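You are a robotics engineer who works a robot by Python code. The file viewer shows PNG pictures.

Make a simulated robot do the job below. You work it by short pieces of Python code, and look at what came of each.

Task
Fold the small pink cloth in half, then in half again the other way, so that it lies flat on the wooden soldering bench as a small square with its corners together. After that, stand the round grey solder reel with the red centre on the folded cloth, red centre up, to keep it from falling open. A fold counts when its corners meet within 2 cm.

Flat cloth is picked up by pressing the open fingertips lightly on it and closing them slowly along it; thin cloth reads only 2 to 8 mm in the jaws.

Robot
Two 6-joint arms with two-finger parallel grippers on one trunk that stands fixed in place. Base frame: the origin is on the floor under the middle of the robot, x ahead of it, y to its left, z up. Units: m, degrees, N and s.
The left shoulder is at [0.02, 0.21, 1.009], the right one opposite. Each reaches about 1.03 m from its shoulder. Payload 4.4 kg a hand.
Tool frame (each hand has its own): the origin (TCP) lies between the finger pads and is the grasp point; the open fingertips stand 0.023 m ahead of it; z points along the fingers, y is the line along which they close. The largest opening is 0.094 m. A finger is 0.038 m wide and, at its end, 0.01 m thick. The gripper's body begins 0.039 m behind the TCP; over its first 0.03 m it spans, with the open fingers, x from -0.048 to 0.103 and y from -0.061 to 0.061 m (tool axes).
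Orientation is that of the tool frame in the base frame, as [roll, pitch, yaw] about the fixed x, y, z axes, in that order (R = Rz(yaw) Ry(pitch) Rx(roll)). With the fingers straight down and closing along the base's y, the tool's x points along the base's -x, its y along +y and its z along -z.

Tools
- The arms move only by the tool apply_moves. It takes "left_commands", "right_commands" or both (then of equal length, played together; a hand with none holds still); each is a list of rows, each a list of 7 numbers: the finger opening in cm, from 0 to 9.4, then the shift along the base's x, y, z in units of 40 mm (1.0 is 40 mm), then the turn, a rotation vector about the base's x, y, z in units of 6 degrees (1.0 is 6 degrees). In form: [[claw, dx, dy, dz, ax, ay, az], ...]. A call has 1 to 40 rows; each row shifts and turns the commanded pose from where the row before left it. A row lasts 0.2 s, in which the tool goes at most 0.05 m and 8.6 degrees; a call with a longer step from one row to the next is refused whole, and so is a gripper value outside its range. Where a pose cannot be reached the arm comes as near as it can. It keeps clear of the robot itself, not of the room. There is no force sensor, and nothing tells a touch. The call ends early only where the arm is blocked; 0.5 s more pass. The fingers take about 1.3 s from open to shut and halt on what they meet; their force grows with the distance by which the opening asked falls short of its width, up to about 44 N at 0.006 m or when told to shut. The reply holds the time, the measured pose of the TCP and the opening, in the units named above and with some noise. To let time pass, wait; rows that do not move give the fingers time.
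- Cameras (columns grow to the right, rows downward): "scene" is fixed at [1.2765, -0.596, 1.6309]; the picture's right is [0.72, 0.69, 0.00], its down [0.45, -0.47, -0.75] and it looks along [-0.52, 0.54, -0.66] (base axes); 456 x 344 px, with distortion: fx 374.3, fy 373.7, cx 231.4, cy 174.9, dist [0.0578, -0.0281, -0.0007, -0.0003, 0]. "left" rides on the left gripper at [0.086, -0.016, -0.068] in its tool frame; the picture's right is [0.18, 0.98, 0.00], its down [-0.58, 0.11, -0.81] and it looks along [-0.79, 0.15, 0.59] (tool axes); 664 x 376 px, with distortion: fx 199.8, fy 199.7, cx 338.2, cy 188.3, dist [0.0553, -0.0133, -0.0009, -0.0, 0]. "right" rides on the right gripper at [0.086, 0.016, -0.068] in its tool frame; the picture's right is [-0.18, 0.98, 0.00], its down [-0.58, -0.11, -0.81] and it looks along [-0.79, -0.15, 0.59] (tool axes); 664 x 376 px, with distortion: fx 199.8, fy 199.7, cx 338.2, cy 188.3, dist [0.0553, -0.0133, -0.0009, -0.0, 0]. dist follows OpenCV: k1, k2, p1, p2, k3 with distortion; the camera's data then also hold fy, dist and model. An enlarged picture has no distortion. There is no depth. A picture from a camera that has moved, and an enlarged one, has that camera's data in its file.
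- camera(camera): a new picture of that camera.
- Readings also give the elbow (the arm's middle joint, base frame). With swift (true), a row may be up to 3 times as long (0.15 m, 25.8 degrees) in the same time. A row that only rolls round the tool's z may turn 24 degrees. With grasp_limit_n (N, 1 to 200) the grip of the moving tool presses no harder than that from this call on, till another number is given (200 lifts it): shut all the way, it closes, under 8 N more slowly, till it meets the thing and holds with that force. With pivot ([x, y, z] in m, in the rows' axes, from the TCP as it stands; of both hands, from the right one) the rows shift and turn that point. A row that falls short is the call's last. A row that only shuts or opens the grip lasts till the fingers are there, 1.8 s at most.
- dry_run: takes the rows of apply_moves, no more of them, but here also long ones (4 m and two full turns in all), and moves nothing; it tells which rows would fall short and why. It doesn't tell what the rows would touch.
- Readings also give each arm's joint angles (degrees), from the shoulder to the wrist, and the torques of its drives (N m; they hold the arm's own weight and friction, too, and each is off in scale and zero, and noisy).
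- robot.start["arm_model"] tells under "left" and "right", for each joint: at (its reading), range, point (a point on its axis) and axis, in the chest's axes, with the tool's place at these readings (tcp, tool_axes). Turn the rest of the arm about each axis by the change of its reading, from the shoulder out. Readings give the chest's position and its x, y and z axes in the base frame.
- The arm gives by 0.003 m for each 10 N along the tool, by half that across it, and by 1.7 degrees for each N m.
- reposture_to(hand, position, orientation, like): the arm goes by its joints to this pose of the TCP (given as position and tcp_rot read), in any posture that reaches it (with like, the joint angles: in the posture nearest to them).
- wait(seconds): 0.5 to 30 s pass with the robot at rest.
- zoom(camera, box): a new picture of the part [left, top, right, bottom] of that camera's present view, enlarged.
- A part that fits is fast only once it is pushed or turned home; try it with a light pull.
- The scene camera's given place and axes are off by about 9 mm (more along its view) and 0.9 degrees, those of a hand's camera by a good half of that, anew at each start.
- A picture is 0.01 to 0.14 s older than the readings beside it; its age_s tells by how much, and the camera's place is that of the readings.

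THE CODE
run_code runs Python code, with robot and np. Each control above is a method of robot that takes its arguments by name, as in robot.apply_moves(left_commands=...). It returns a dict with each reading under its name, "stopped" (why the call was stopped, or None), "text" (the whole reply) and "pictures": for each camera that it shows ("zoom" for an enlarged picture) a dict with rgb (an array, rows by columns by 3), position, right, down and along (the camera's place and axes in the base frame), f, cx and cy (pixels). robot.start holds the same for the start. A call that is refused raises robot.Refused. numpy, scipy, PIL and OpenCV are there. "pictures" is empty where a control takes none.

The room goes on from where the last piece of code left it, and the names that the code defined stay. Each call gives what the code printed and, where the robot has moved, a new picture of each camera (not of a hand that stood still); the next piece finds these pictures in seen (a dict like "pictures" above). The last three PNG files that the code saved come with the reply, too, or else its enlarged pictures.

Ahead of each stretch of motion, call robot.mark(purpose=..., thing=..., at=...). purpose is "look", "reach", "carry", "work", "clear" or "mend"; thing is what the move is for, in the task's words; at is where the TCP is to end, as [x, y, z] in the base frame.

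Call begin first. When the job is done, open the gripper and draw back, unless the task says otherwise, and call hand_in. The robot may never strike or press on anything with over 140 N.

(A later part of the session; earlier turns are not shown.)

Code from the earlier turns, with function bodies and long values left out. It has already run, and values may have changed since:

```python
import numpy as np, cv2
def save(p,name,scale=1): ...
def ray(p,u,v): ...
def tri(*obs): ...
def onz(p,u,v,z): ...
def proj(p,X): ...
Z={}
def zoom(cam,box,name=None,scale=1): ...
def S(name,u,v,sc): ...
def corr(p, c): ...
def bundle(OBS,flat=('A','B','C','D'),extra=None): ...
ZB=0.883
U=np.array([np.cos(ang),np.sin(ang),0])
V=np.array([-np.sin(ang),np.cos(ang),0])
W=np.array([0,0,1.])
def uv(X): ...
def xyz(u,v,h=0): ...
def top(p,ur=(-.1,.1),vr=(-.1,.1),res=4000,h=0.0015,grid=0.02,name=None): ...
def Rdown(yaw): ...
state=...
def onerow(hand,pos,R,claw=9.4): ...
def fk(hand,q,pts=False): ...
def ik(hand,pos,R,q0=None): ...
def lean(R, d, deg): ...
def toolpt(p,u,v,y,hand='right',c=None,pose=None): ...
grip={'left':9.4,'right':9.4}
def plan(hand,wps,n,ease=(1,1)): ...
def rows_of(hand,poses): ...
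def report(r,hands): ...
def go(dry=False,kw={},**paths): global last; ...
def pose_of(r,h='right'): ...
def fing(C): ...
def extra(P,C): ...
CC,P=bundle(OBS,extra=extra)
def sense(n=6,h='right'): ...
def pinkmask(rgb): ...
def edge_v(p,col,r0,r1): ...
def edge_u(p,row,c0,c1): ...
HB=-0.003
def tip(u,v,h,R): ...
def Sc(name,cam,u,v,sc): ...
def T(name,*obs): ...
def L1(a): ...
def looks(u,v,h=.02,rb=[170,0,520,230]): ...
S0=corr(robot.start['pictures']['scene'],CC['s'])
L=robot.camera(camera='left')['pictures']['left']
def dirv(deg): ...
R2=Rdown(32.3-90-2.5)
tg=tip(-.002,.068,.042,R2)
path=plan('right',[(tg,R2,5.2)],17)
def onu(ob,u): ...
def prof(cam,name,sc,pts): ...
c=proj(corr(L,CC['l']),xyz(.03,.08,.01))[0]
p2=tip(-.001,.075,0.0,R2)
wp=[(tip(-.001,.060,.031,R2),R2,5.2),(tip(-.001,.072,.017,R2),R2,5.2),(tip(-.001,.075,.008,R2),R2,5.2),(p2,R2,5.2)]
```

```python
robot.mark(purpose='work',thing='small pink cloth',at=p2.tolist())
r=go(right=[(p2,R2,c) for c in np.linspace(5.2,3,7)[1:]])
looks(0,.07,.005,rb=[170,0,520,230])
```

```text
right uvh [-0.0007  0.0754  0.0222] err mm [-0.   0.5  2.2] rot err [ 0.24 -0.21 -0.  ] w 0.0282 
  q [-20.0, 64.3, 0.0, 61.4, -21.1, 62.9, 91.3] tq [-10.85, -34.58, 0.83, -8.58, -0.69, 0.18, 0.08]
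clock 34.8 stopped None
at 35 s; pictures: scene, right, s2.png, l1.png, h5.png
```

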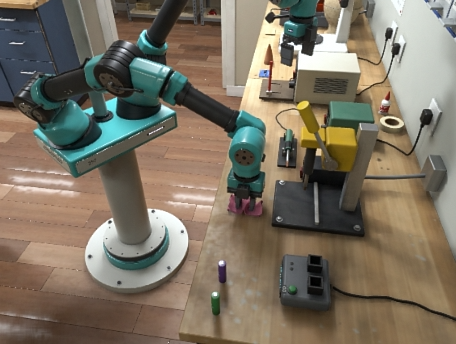

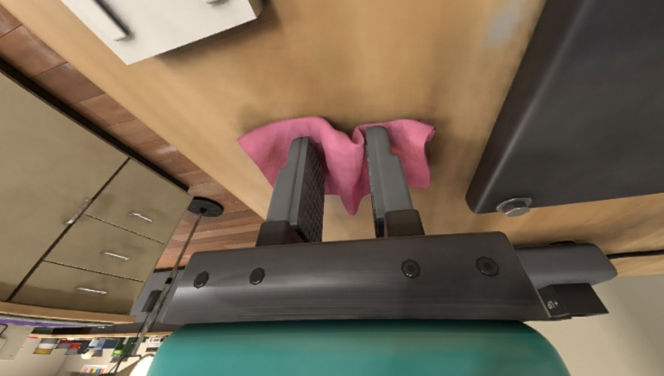

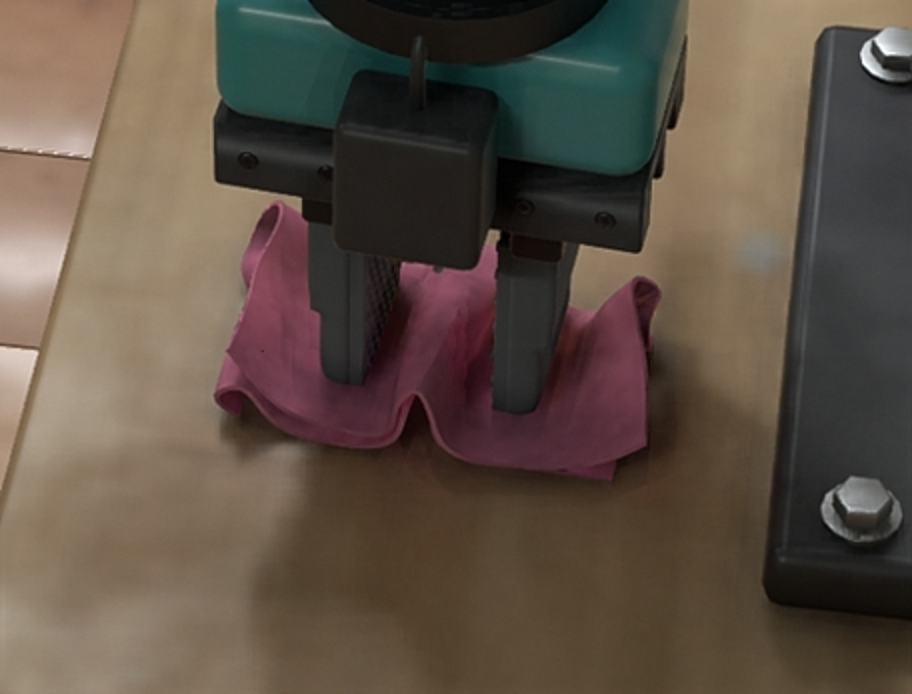

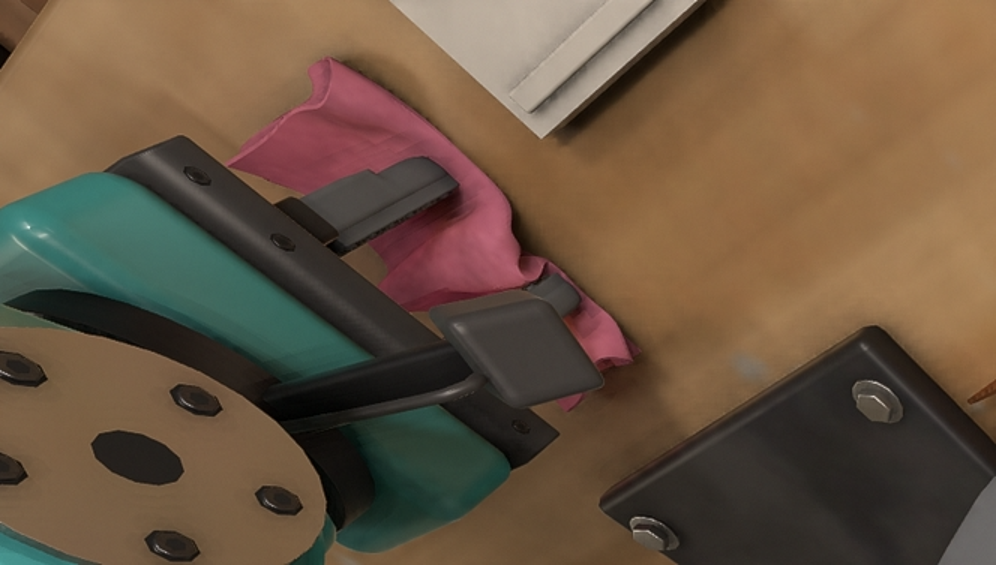

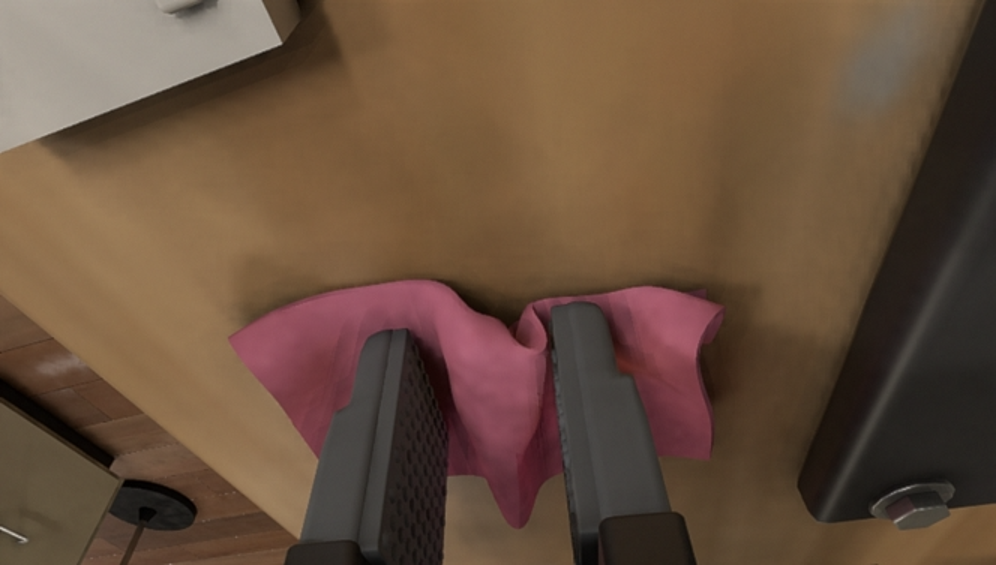

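```python
c=proj(S0,xyz(-.04,.055,.005))[0]
zoom('scene',[c[0]-15,c[1]-12,c[0]+15,c[1]+12],'s3',2)
c=proj(S0,xyz(.015,.055,.005))[0]
zoom('scene',[c[0]-17,c[1]-13,c[0]+17,c[1]+13],'s4',2)
c=proj(corr(L,CC['l']),xyz(-.04,.07,.01))[0]
zoom('left',[c[0]-30,c[1]-22,c[0]+30,c[1]+22],'l2',1.5)
```

```text
at 35 s; pictures: s3.png, s4.png, l2.png
```

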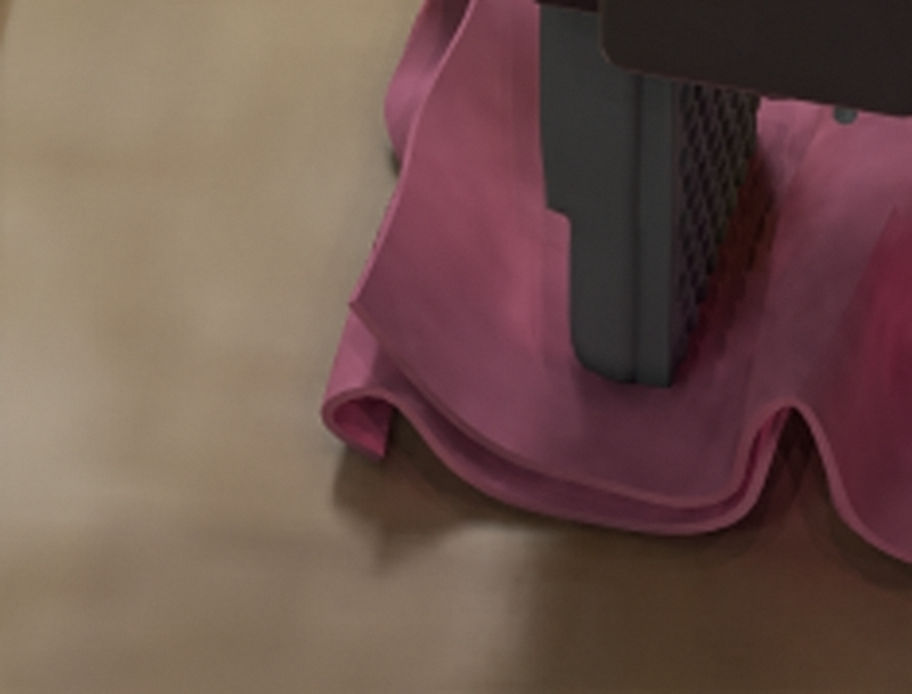

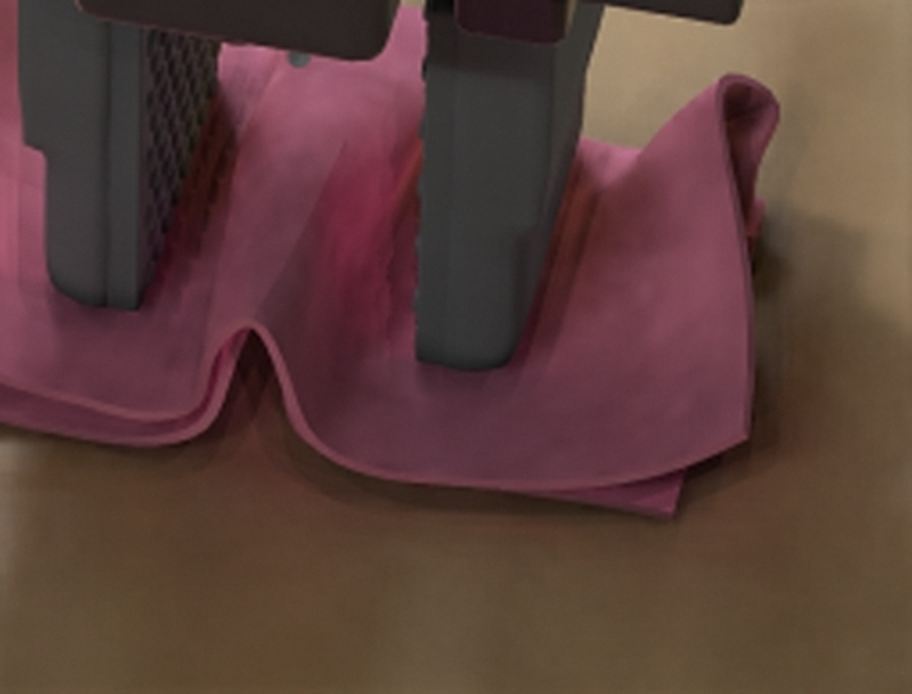

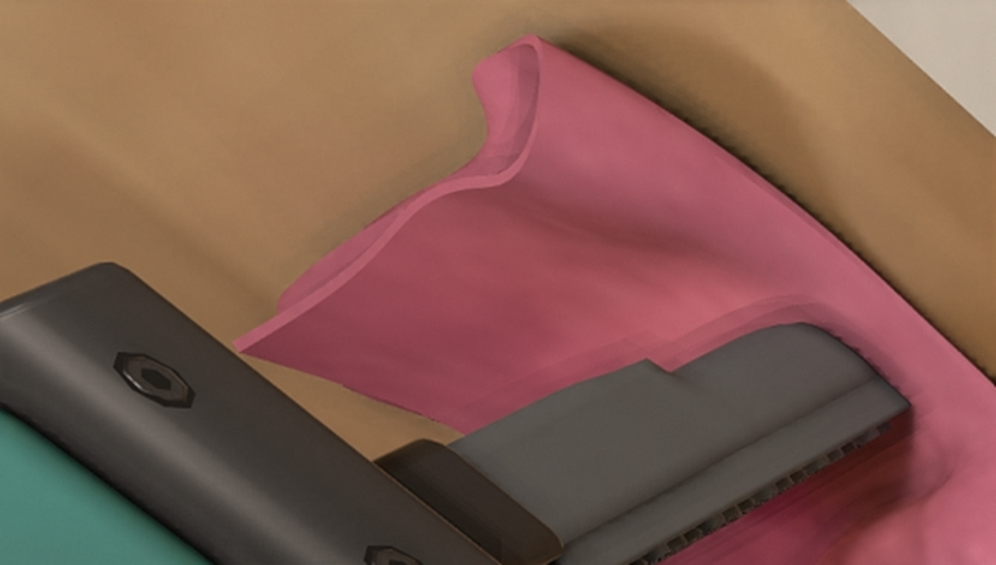

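```python
r=go(right=[(p2,R2,c) for c in [2.6,2.2,1.8,1.4,1.0,0.5,0]])
looks(0,.07,.005,rb=[220,50,470,230])
```

```text
right uvh [-0.003   0.0744  0.0229] err mm [-1.3 -1.6  2.9] rot err [-0.09 -0.05 -0.2 ] w 0.0046 
  q [-20.1, 64.3, 0.0, 61.4, -21.3, 63.1, 91.5] tq [-10.86, -34.51, -0.52, -9.58, -0.68, 0.07, 0.08]
clock 37.6 stopped None
at 38 s; pictures: scene, right, s2.png, l1.png, h5.png
```

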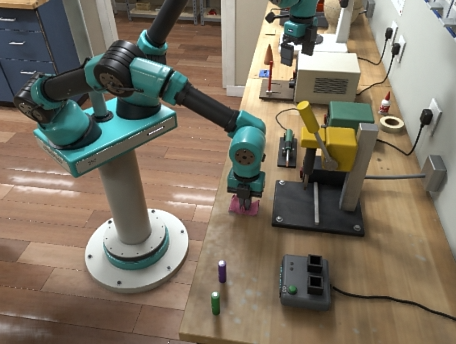

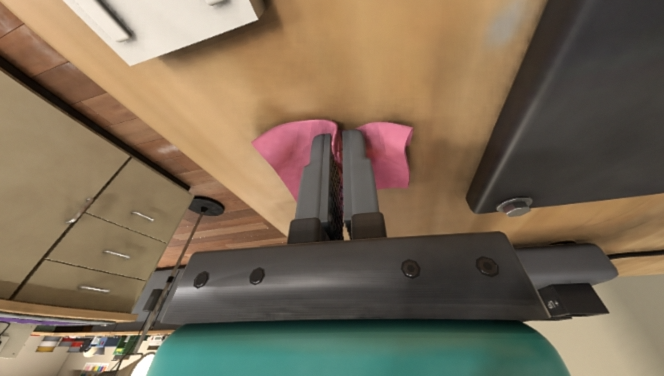

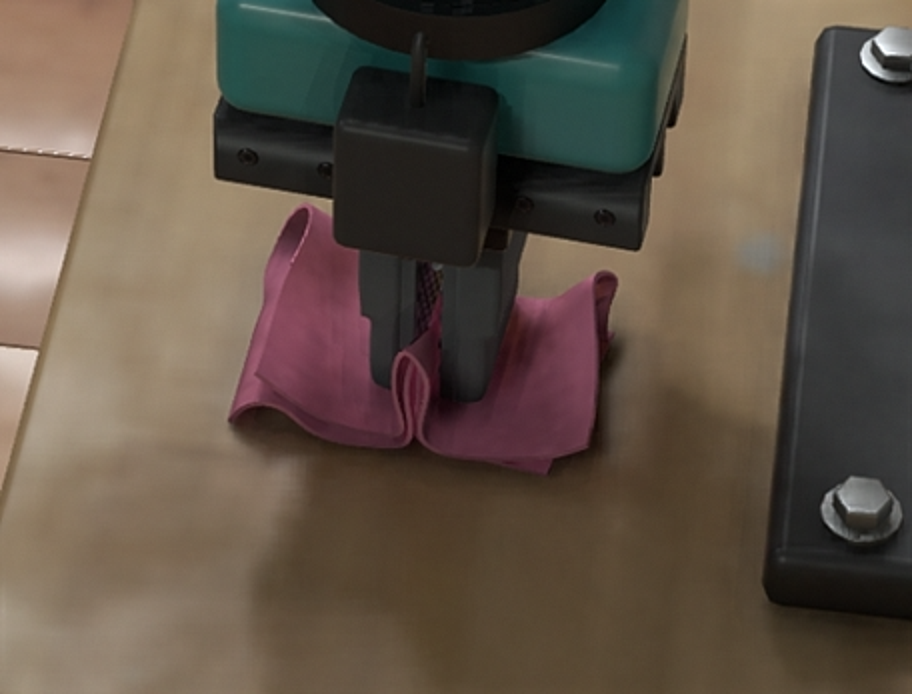

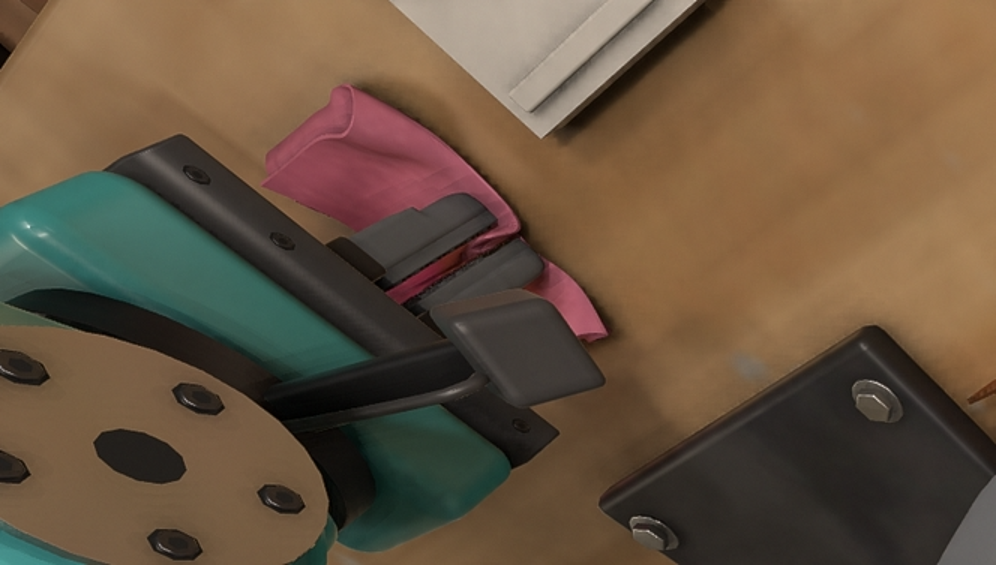

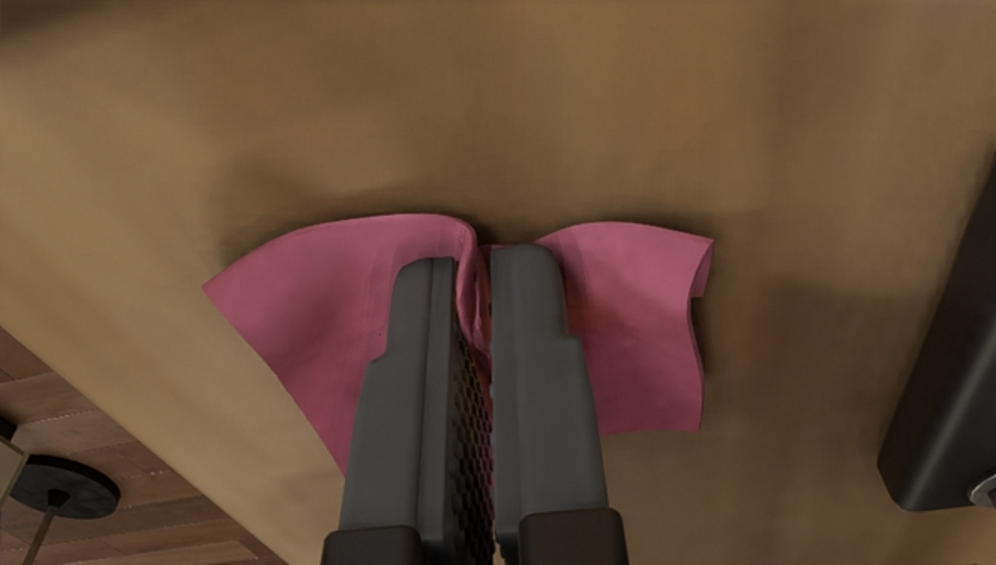

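```python
def L2(a,yaw=10): return lean(Rdown(32.3-90+yaw),-dirv(yaw),a)
wp=[(tip(.003,.075,.022,L2(2,0)),L2(2,0),0),(tip(.018,.078,.056,L2(14)),L2(14),0)]
path=plan('right',wp,9)
go(dry=True,right=path)
robot.mark(purpose='work',thing='small pink cloth',at=wp[-1][0].tolist())
r=go(right=path)
looks(0.01,.075,.03,rb=[220,20,470,210])
```

```text
right_commands 9 max step 0.01011419526840619 3.83583503832904
every row is in reach
right uvh [0.011  0.077  0.0745] err mm [-1.3 -0.8 -0.8] rot err [0.07 0.07 0.2 ] w 0.0042 
  q [-20.6, 57.7, 0.0, 67.2, -17.4, 50.3, 76.9] tq [-12.7, -38.0, -0.57, -11.2, -0.82, -0.18, -0.01]
clock 39.7 stopped None
at 40 s; pictures: scene, right, s2.png, l1.png, h5.png
```

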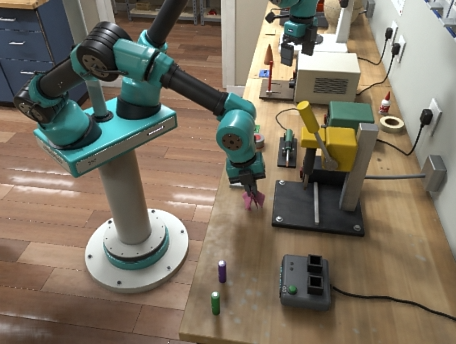

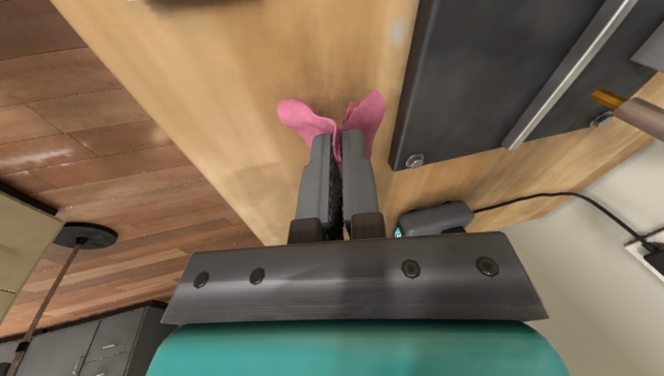

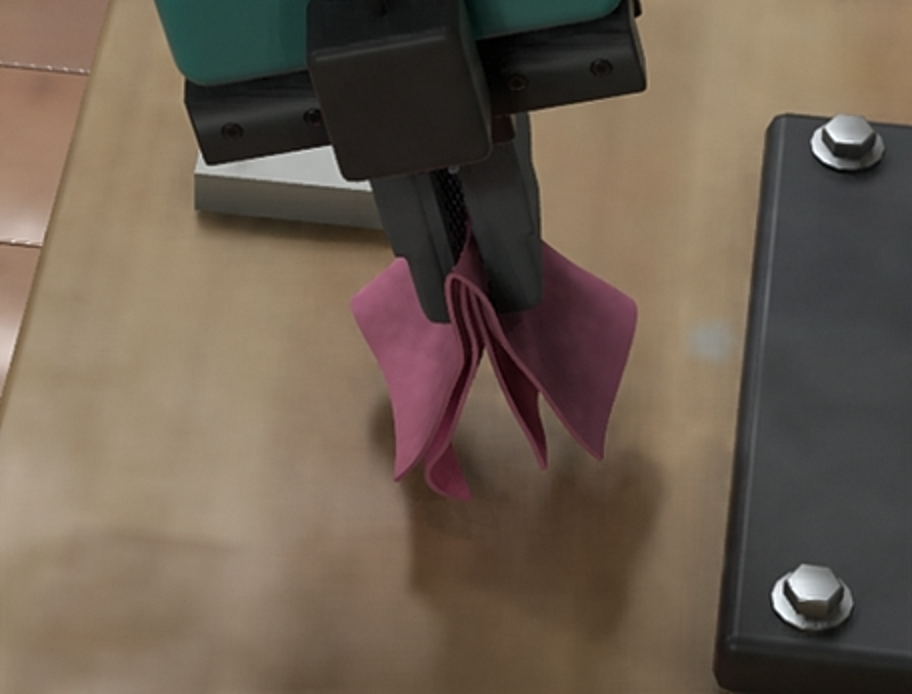

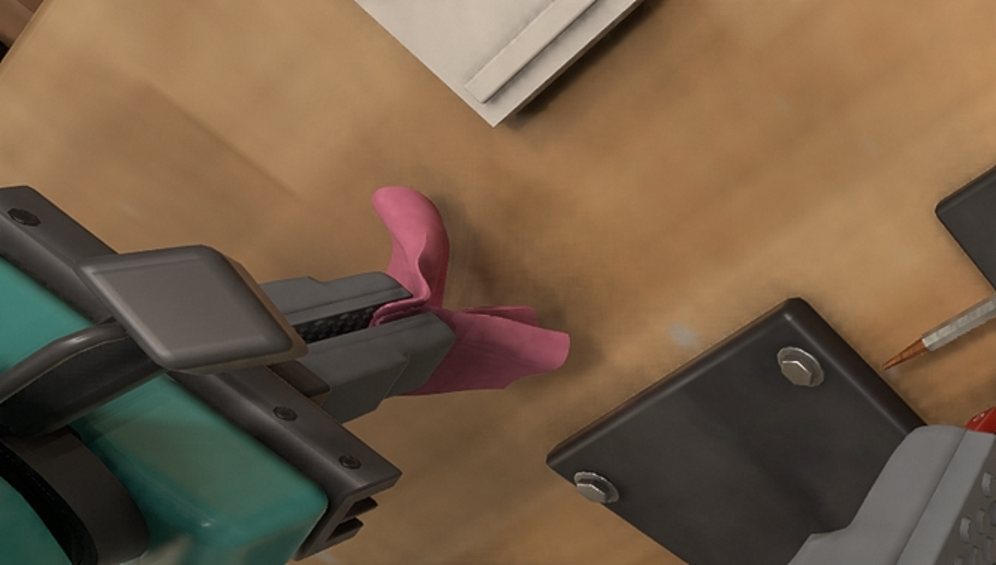

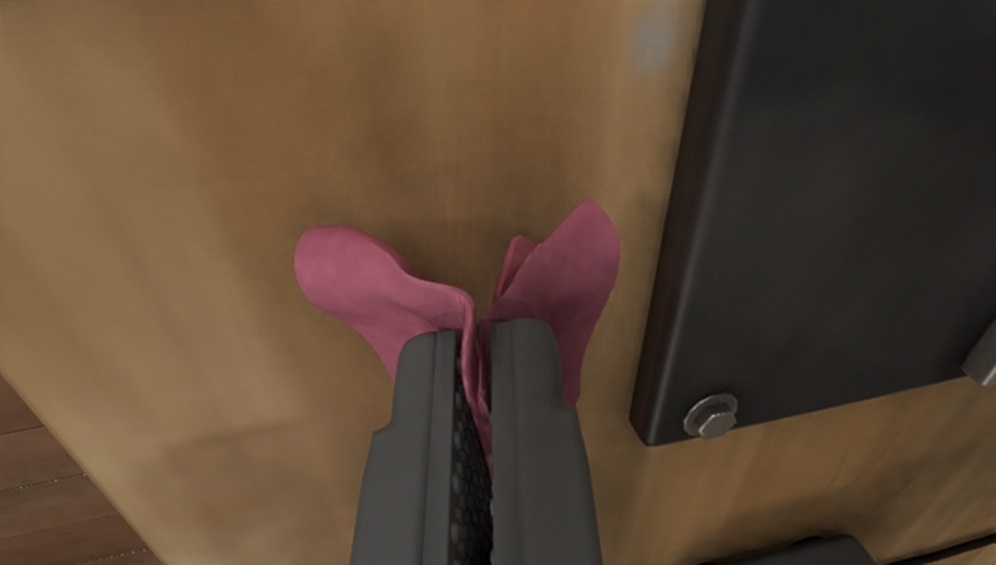

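```python
T('cr-',Sc('s2','s',352,303,2),Sc('h5','r',300,262,1.5),Sc('l1','l',378,195,1.5))
T('cr+',Sc('s2','s',636,305,2),Sc('h5','r',612,235,1.5),Sc('l1','l',568,355,1.5))
# corners seen from the scene camera only: take them on the plane v of the open side
for n,a,b in [('D',397,480),('A',468,498),('B',544,468),('C',602,460)]:
    o,d=onu(Sc('s2','s',a,b,2),0)
    print(n,[((o+d*(v-o[1])/d[1])*100).round(1) for v in (.04,.045,.05)])
c=proj(S0,xyz(.015,.07,.03))[0]
zoom('scene',[c[0]-18,c[1]-14,c[0]+18,c[1]+14],'s3',2)
```

```text
cr- [-1.6  9.2  2.7] [0.0014, 0.0032, 0.0026]
cr+ [4.8 9.6 3.4] [0.0004, 0.0009, 0.0009]
D [array([0.2, 4. , 2.3]), array([0.2, 4.5, 1.8]), array([0.1, 5. , 1.3])]
A [array([1.8, 4. , 2.1]), array([1.8, 4.5, 1.6]), array([1.7, 5. , 1.1])]
B [array([3.5, 4. , 3.4]), array([3.4, 4.5, 2.9]), array([3.4, 5. , 2.4])]
C [array([4.7, 4. , 3.8]), array([4.7, 4.5, 3.3]), array([4.7, 5. , 2.8])]
at 40 s; pictures: s3.png
```

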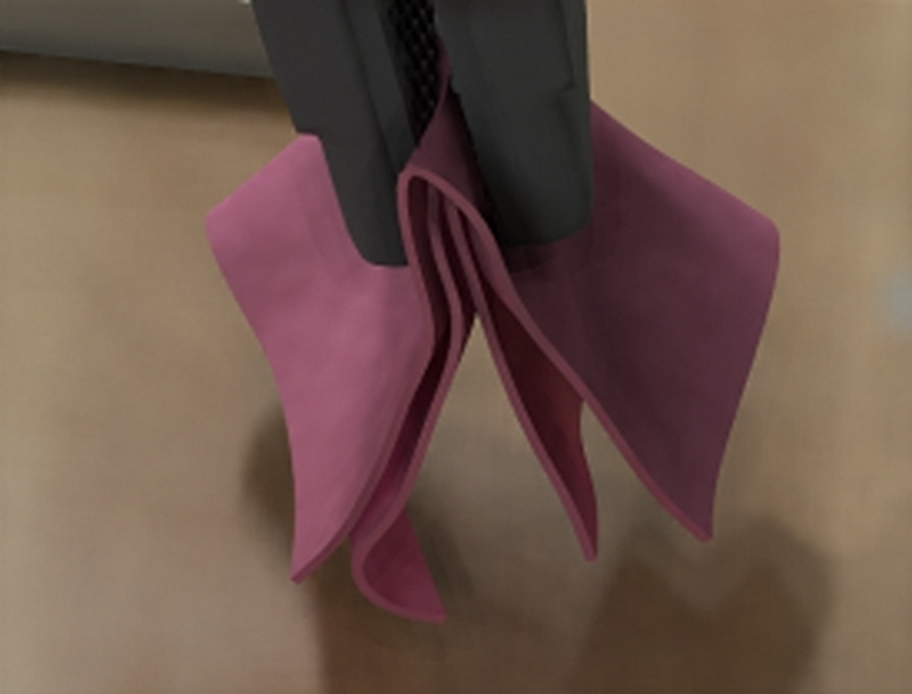

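```python
def vline(u): return .078+(u-.018)*np.tan(np.radians(10))
def W2(u,h,a,c=0): return (tip(u,vline(u),h,L2(a)),L2(a),c)
wp=[W2(.026,.054,32),W2(.020,.042,41),W2(.002,.035,42),W2(-.016,.030,42)]
path=plan('right',wp,14)
q=np.array(last['right_joint angles'])
for p_,R_,c_ in path+[W2(-.04,.014,42),W2(-.06,.02,42),W2(-.075,.03,42)]:
    q,e=ik('right',p_,R_,q);print(q.round(0),round(e,2),(uv(p_+R_.apply([0,0,.023]))-[0,0,HB]).round(3))
go(dry=True,right=path)
```

```text
[-21.  58.   0.  67. -17.  50.  77.] 0.0 [0.018 0.078 0.056]
[-20.  57.   0.  69. -17.  47.  77.] 0.0 [0.02  0.078 0.056]
[-20.  56.   0.  71. -16.  42.  76.] 0.0 [0.021 0.079 0.056]
[-20.  55.   0.  74. -15.  36.  75.] 0.0 [0.023 0.079 0.056]
[-19.  54.   0.  76. -13.  31.  74.] 0.0 [0.025 0.079 0.055]
[-19.  53.   0.  78. -11.  26.  71.] 0.0 [0.026 0.079 0.054]
[-18.  53.   0.  80.  -8.  21.  68.] 0.0 [0.026 0.079 0.051]
[-18.  52.   0.  82.  -2.  16.  62.] 0.0 [0.023 0.079 0.046]
[-17.  52.   0.  83.   2.  14.  58.] 0.0 [0.019 0.078 0.041]
[-17.  51.   0.  85.   5.  12.  54.] 0.0 [0.009 0.076 0.037]
[-16.  51.   0.  86.   7.  11.  51.] 0.0 [-0.001  0.075  0.034]
[-16.  50.   0.  88.   9.  11.  50.] 0.0 [-0.009  0.073  0.032]
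[-15.  50.   0.  89.  10.  10.  48.] 0.0 [-0.014  0.072  0.03 ]
[-15.  50.   0.  89.  10.  10.  48.] 0.0 [-0.016  0.072  0.03 ]
[-14.  49.   0.  92.  18.   9.  39.] 0.0 [-0.04   0.068  0.014]
[-13.  46.   0.  94.  21.   8.  35.] 0.0 [-0.06   0.064  0.02 ]
[-13.  44.   0.  96.  23.   9.  33.] 0.0 [-0.075  0.062  0.03 ]
right_commands 14 max step 0.011078886601791318 4.029010426041123
every row is in reach
at 40 s; pictures: scene
```

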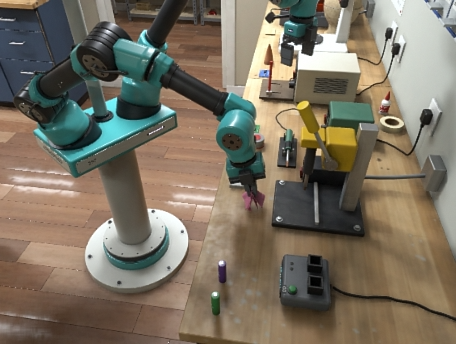

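```python
robot.mark(purpose='work',thing='small pink cloth',at=wp[-1][0].tolist())
r=go(right=path)
looks(0.0,.075,.02,rb=[220,20,470,210])
```

```text
right uvh [-0.0321  0.0708  0.0443] err mm [-1.6  0.7  0.2] rot err [ 0.09  0.35 -0.2 ] w 0.0042 
  q [-15.3, 49.3, 0.0, 89.3, 9.6, 10.3, 49.0] tq [-10.97, -34.18, -0.59, -10.04, -0.53, -0.4, 0.09]
clock 43.3 stopped None
at 43 s; pictures: scene, right, s2.png, l1.png, h5.png
```

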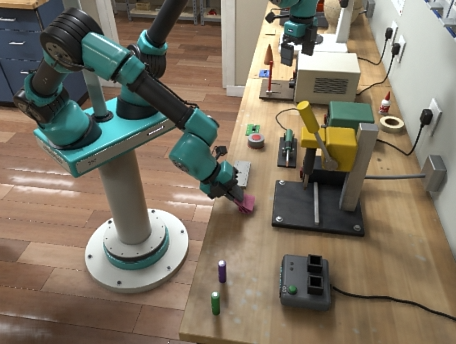

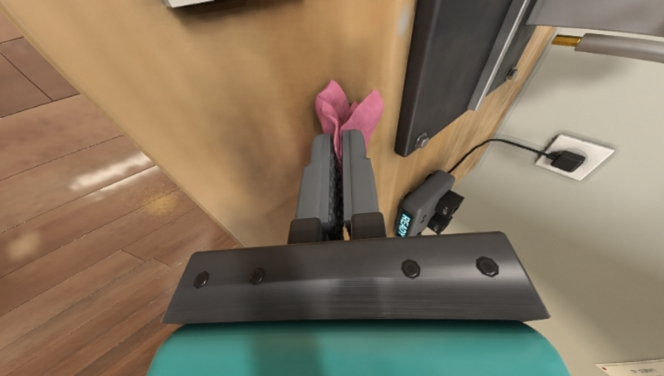

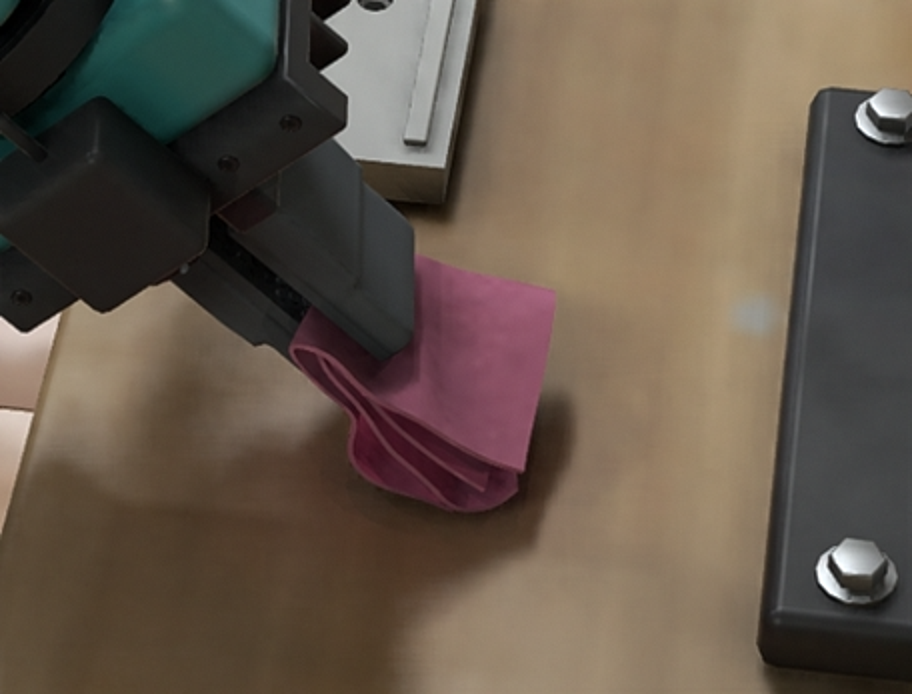

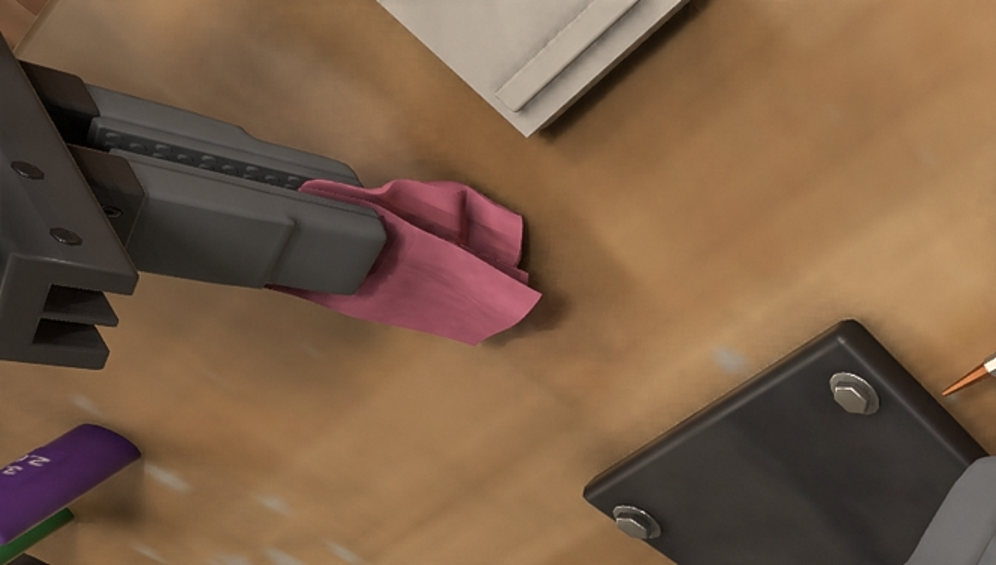

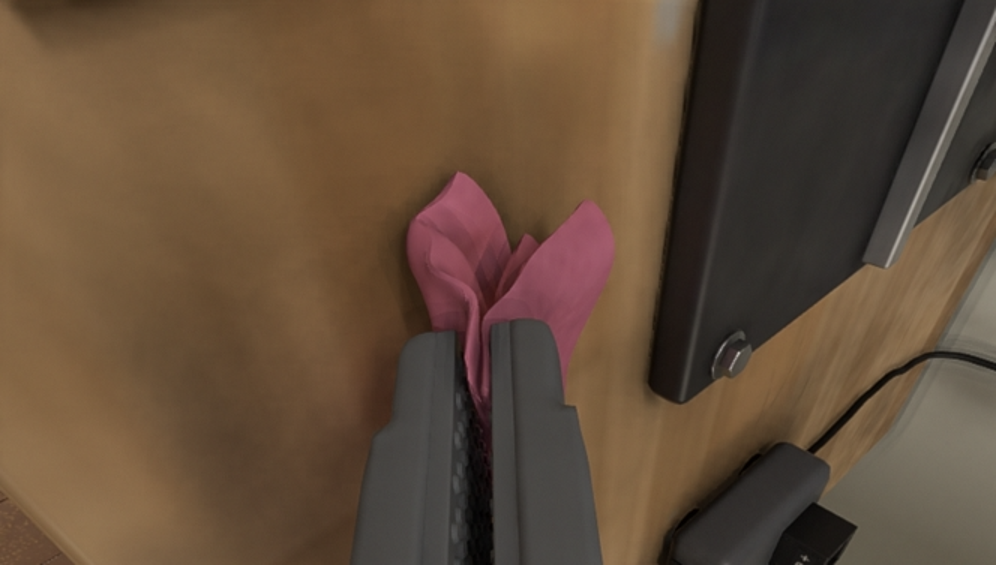

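```python
q=np.array(last['right_joint angles'])
for (u,h,a) in [(-.022,.025,45),(-.028,.02,48),(-.033,.017,52),(-.038,.015,56),(-.04,.015,60),(-.06,.019,60),(-.08,.03,56)]:
    p_,R_,c_=W2(u,h,a);q,e=ik('right',p_,R_,q);print(u,a,q.round(0),round(e,2), 'body corner',(uv(p_+R_.apply([0,-.055,-.039]))-[0,0,HB]).round(3),'lower tip',(uv(p_+R_.apply([0,-.0135,.023]))-[0,0,HB]).round(4))
# bench edge
for a,b in [(110,0),(60,310),(2,550)]:
    print(uv(onz(*Sc('s2','s',a,b,2),ZB+HB)))
c=proj(S0,xyz(.0,.06,.015))[0]
zoom('scene',[c[0]-18,c[1]-14,c[0]+18,c[1]+14],'s3',2)
```

```text
-0.022 45 [-14.  49.   0.  88.  27.   9.  31.] 0.0 body corner [-0.103  0.057  0.03 ] lower tip [-0.0314  0.0693  0.0155]
-0.028 48 [-12.  49.   0.  87.  46.  10.  10.] 0.0 body corner [-0.11   0.055  0.021] lower tip [-0.0369  0.0683  0.01  ]
-0.033 52 [ -8.  49.   0.  87.  70.  12. -16.] 0.0 body corner [-0.114  0.055  0.012] lower tip [-0.0412  0.0676  0.0064]
-0.038 56 [ -5.  49.   0.  89.  89.  16. -38.] 0.0 body corner [-0.119  0.054  0.004] lower tip [-0.0454  0.0668  0.0038]
-0.04 60 [ -3.  50.   0.  90. 102.  21. -52.] 0.0 body corner [-0.12   0.054 -0.002] lower tip [-0.0466  0.0666  0.0033]
-0.06 60 [ -1.  48.   0.  94. 104.  22. -55.] 0.0 body corner [-0.14   0.05   0.002] lower tip [-0.0666  0.0631  0.0073]
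-0.08 56 [ -3.  45.   0.  95.  93.  18. -44.] 0.0 body corner [-0.161  0.046  0.019] lower tip [-0.0874  0.0594  0.0188]
[-0.1118  0.207  -0.003 ]
[-0.0976  0.0925 -0.003 ]
[-0.0922  0.0141 -0.003 ]
at 43 s; pictures: s3.png
```

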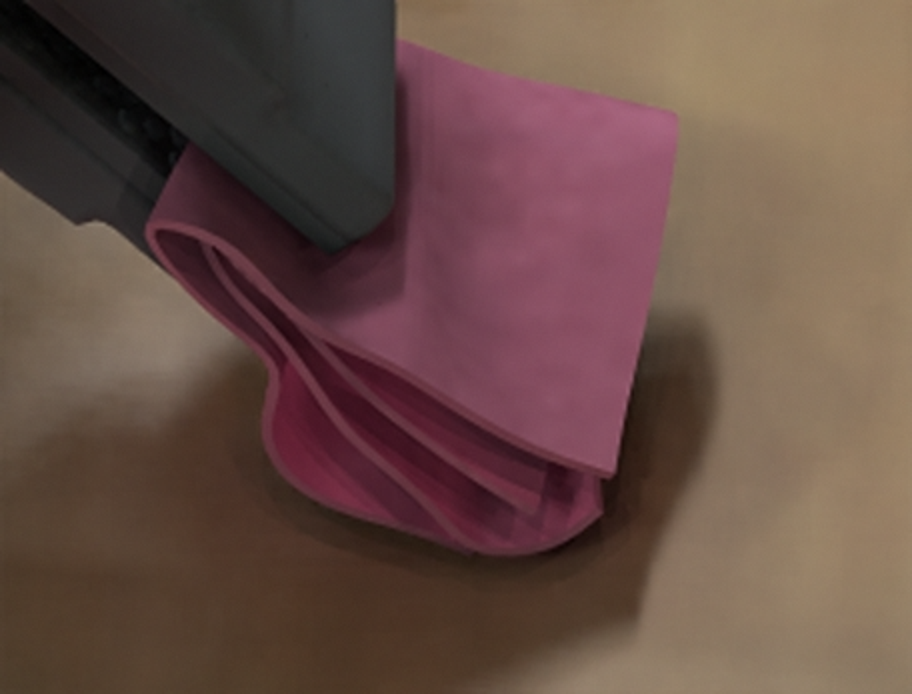

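```python
wp=[W2(-.028,.021,46),W2(-.041,.0145,52)]
path=plan('right',wp,9)
go(dry=True,right=path)
robot.mark(purpose='work',thing='small pink cloth',at=wp[-1][0].tolist())
r=go(right=path)
looks(-.02,.07,.01,rb=[220,20,470,210])
c=proj(S0,xyz(-.025,.06,.01))[0]
zoom('scene',[c[0]-20,c[1]-15,c[0]+20,c[1]+15],'s2',2)
```

```text
right_commands 9 max step 0.0058676703878802385 1.8033725781288341
every row is in reach
right uvh [-0.0607  0.0651  0.0262] err mm [-2.  -0.5  0.5] rot err [ 0.07  0.07 -0.1 ] w 0.0042 
  q [-7.5, 48.5, 0.0, 88.8, 72.9, 12.5, -20.0] tq [-10.91, -34.39, -0.45, -9.4, 0.71, 0.54, -0.04]
clock 45.4 stopped None
at 45 s; pictures: scene, right, l1.png, h5.png, s2.png
```

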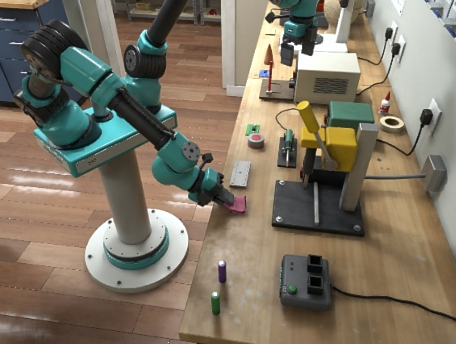

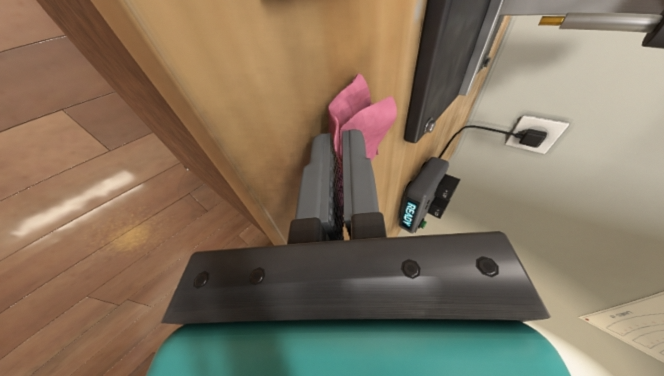

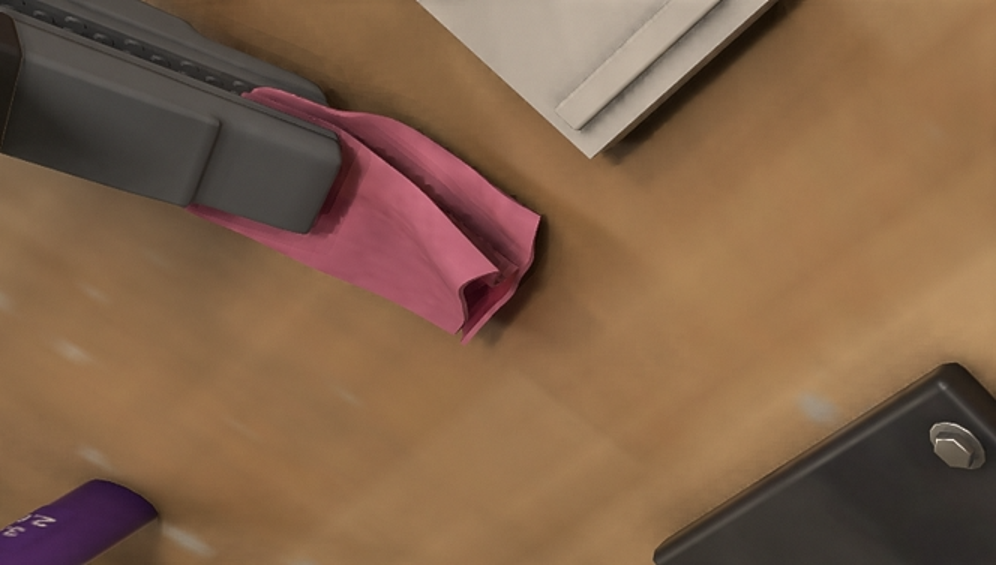

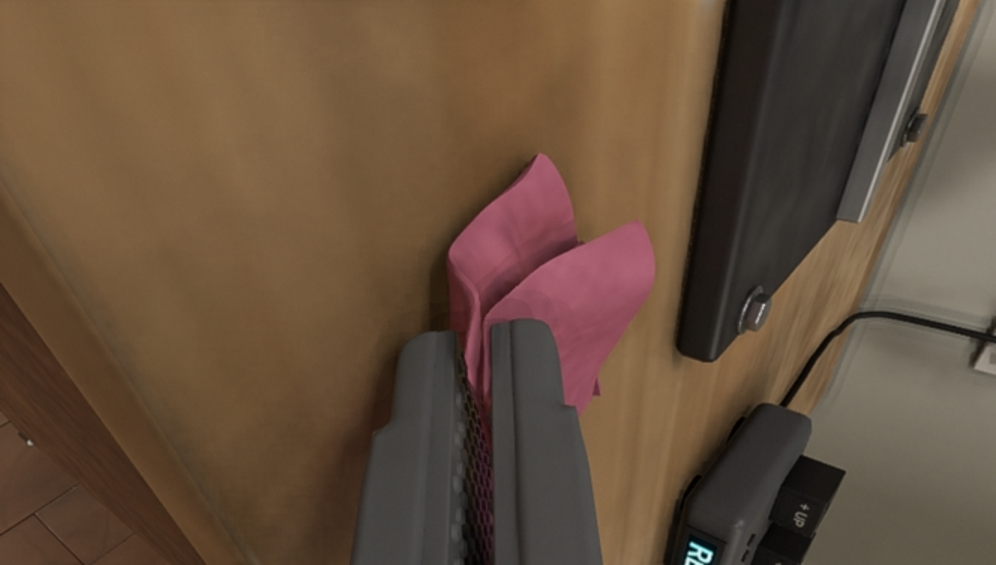

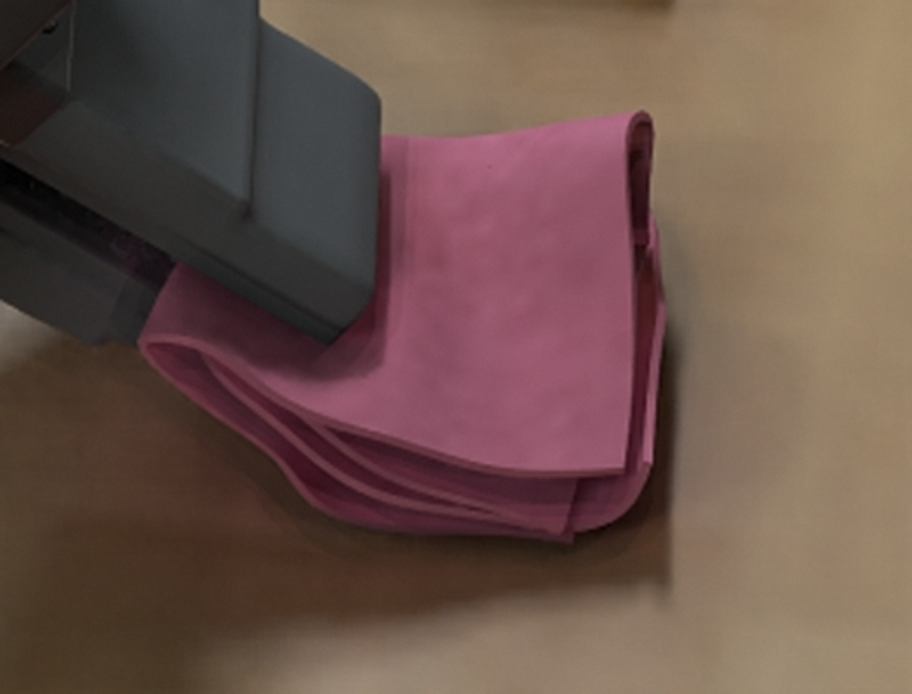

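```python
pe,Rb=state['right']
yv=-Rb.apply([0,1,0])  # toward the lower finger
print(yv)
dd=-dirv(10)
op=[(pe-yv*((c-.4)/100/2*0.85),Rb,c) for c in (1.0,1.7,2.4)]
st,g=state['right'],grip['right'];state['right']=op[-1][:2];grip['right']=2.4
end=op[-1][0]+dd*.055+W*.025
out=plan('right',[(op[-1][0]+dd*.018+W*.001,Rb,2.4),(op[-1][0]+dd*.036+W*.007,Rb,2.4),(end,Rb,2.4)],9)
state['right'],grip['right']=st,g
go(dry=True,right=op+out)
robot.mark(purpose='clear',thing='small pink cloth',at=end.tolist())
r=go(right=op+out)
looks(-.03,.07,.01,rb=[280,20,480,210])
c=proj(S0,xyz(-.03,.06,.01))[0]
zoom('scene',[c[0]-20,c[1]-15,c[0]+20,c[1]+15],'s2',2)
```

```text
[-0.4554 -0.4143 -0.788 ]
right_commands 12 max step 0.010554713822415572 0.0
every row is in reach
right uvh [-0.1086  0.0554  0.0579] err mm [-0.5 -0.8  0.5] rot err [-0.28  0.01  0.1 ] w 0.0247 
  q [-5.8, 41.7, 0.0, 96.0, 73.9, 13.5, -22.4] tq [-11.4, -31.62, -0.83, -8.76, 0.5, 0.45, 0.08]
clock 48.2 stopped None
at 48 s; pictures: scene, right, l1.png, h5.png, s2.png
```

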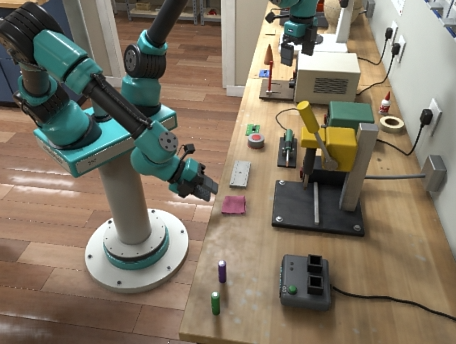

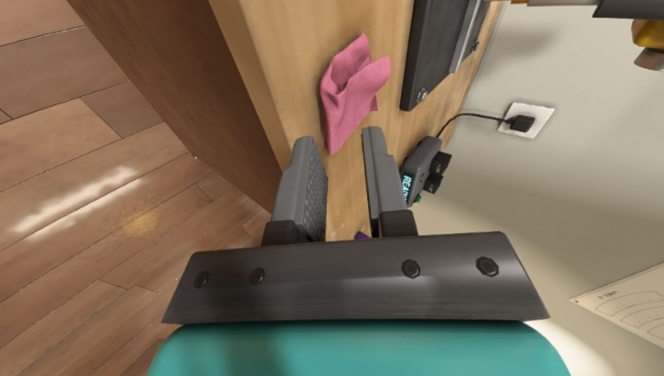

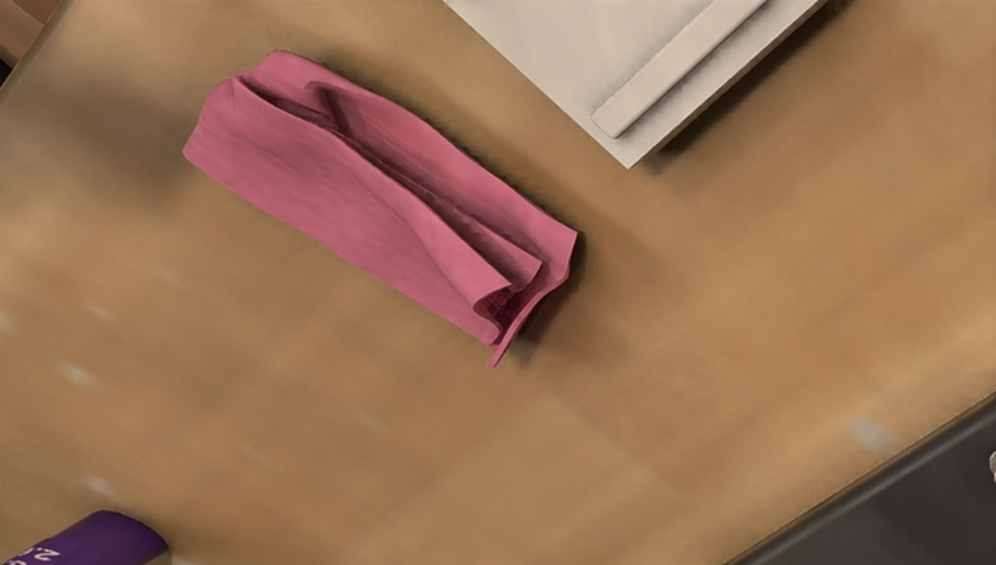

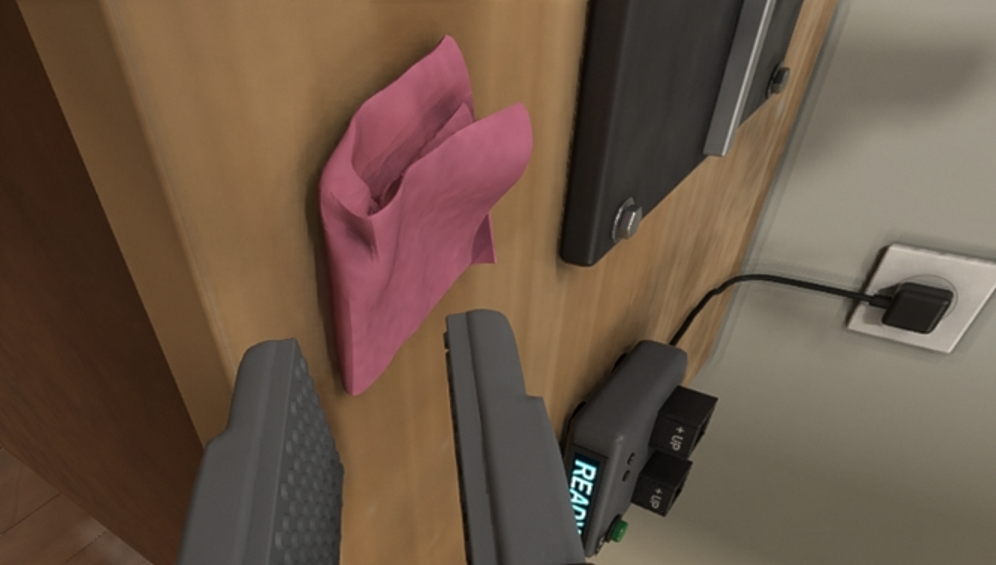

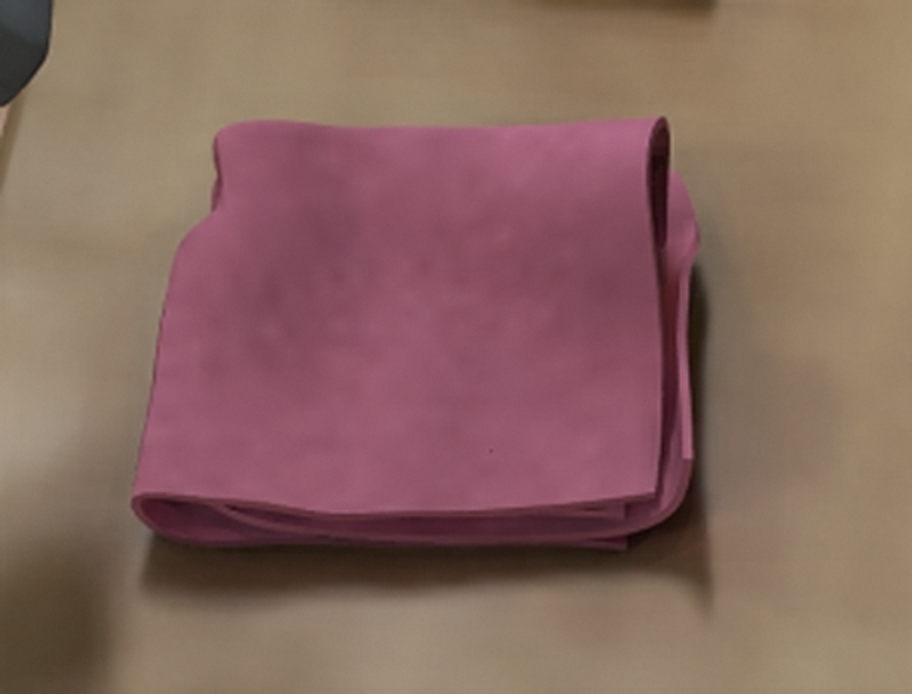

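```python
zoom('right',[335,70,400,135],'h6',1.5)
c=proj(corr(L,CC['l']),xyz(-.003,.045,.008))[0]
zoom('left',[c[0]-22,c[1]-16,c[0]+22,c[1]+16],'l2',1.5)
c=proj(S0,xyz(-.005,.045,.006))[0]
zoom('scene',[c[0]-10,c[1]-8,c[0]+10,c[1]+8],'s3',2)
a=T('A',Sc('s2','s',688,458,2),Sc('l1','l',490,366,1.5),Sc('h5','r',495,263,1.5))
c_=T('C',Sc('s2','s',656,497,2),Sc('l1','l',497,343,1.5),Sc('h5','r',472,263,1.5))
T('top loop',Sc('s2','s',660,119,2),Sc('l1','l',503,288,1.5),Sc('h5','r',523,108,1.5))
T('bottom loop',Sc('l1','l',577,233,1.5),Sc('h5','r',448,36,1.5))
T('fold2 open end',Sc('s2','s',133,500,2),Sc('l1','l',183,152,1.5),Sc('h5','r',353,393,1.5))
T('fold2 crease end',Sc('s2','s',222,128,2),Sc('l1','l',235,78,1.5),Sc('h5','r',372,215,1.5))
for n,(u_,v_) in {'D':(625,547),'B':(625,518)}.items():
    o,d=onu(Sc('s2','s',u_,v_,2),0);print(n,[((o+d*(h-o[2])/d[2])*100).round(1) for h in (.001,.003,.006)])
```

```text
A [0.2 4.3 1.8] [0.0006, 0.0013, 0.0014]
C [-0.1  4.3  1. ] [0.001, 0.0002, 0.001]
top loop [-1.   8.9  2.9] [0.0009, 0.0016, 0.0017]
bottom loop [-1.1 10.4  0.8] [0.0011, 0.0011]
fold2 open end [-6.3  2.9  1.2] [0.0011, 0.0016, 0.002]
fold2 crease end [-6.4  8.1  2.5] [0.0007, 0.0015, 0.0016]
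D [array([-0.6,  4.2,  0.1]), array([-0.5,  4. ,  0.3]), array([-0.5,  3.7,  0.6])]
B [array([-0.6,  4.7,  0.1]), array([-0.6,  4.5,  0.3]), array([-0.6,  4.2,  0.6])]
at 48 s; pictures: h6.png, l2.png, s3.png
```

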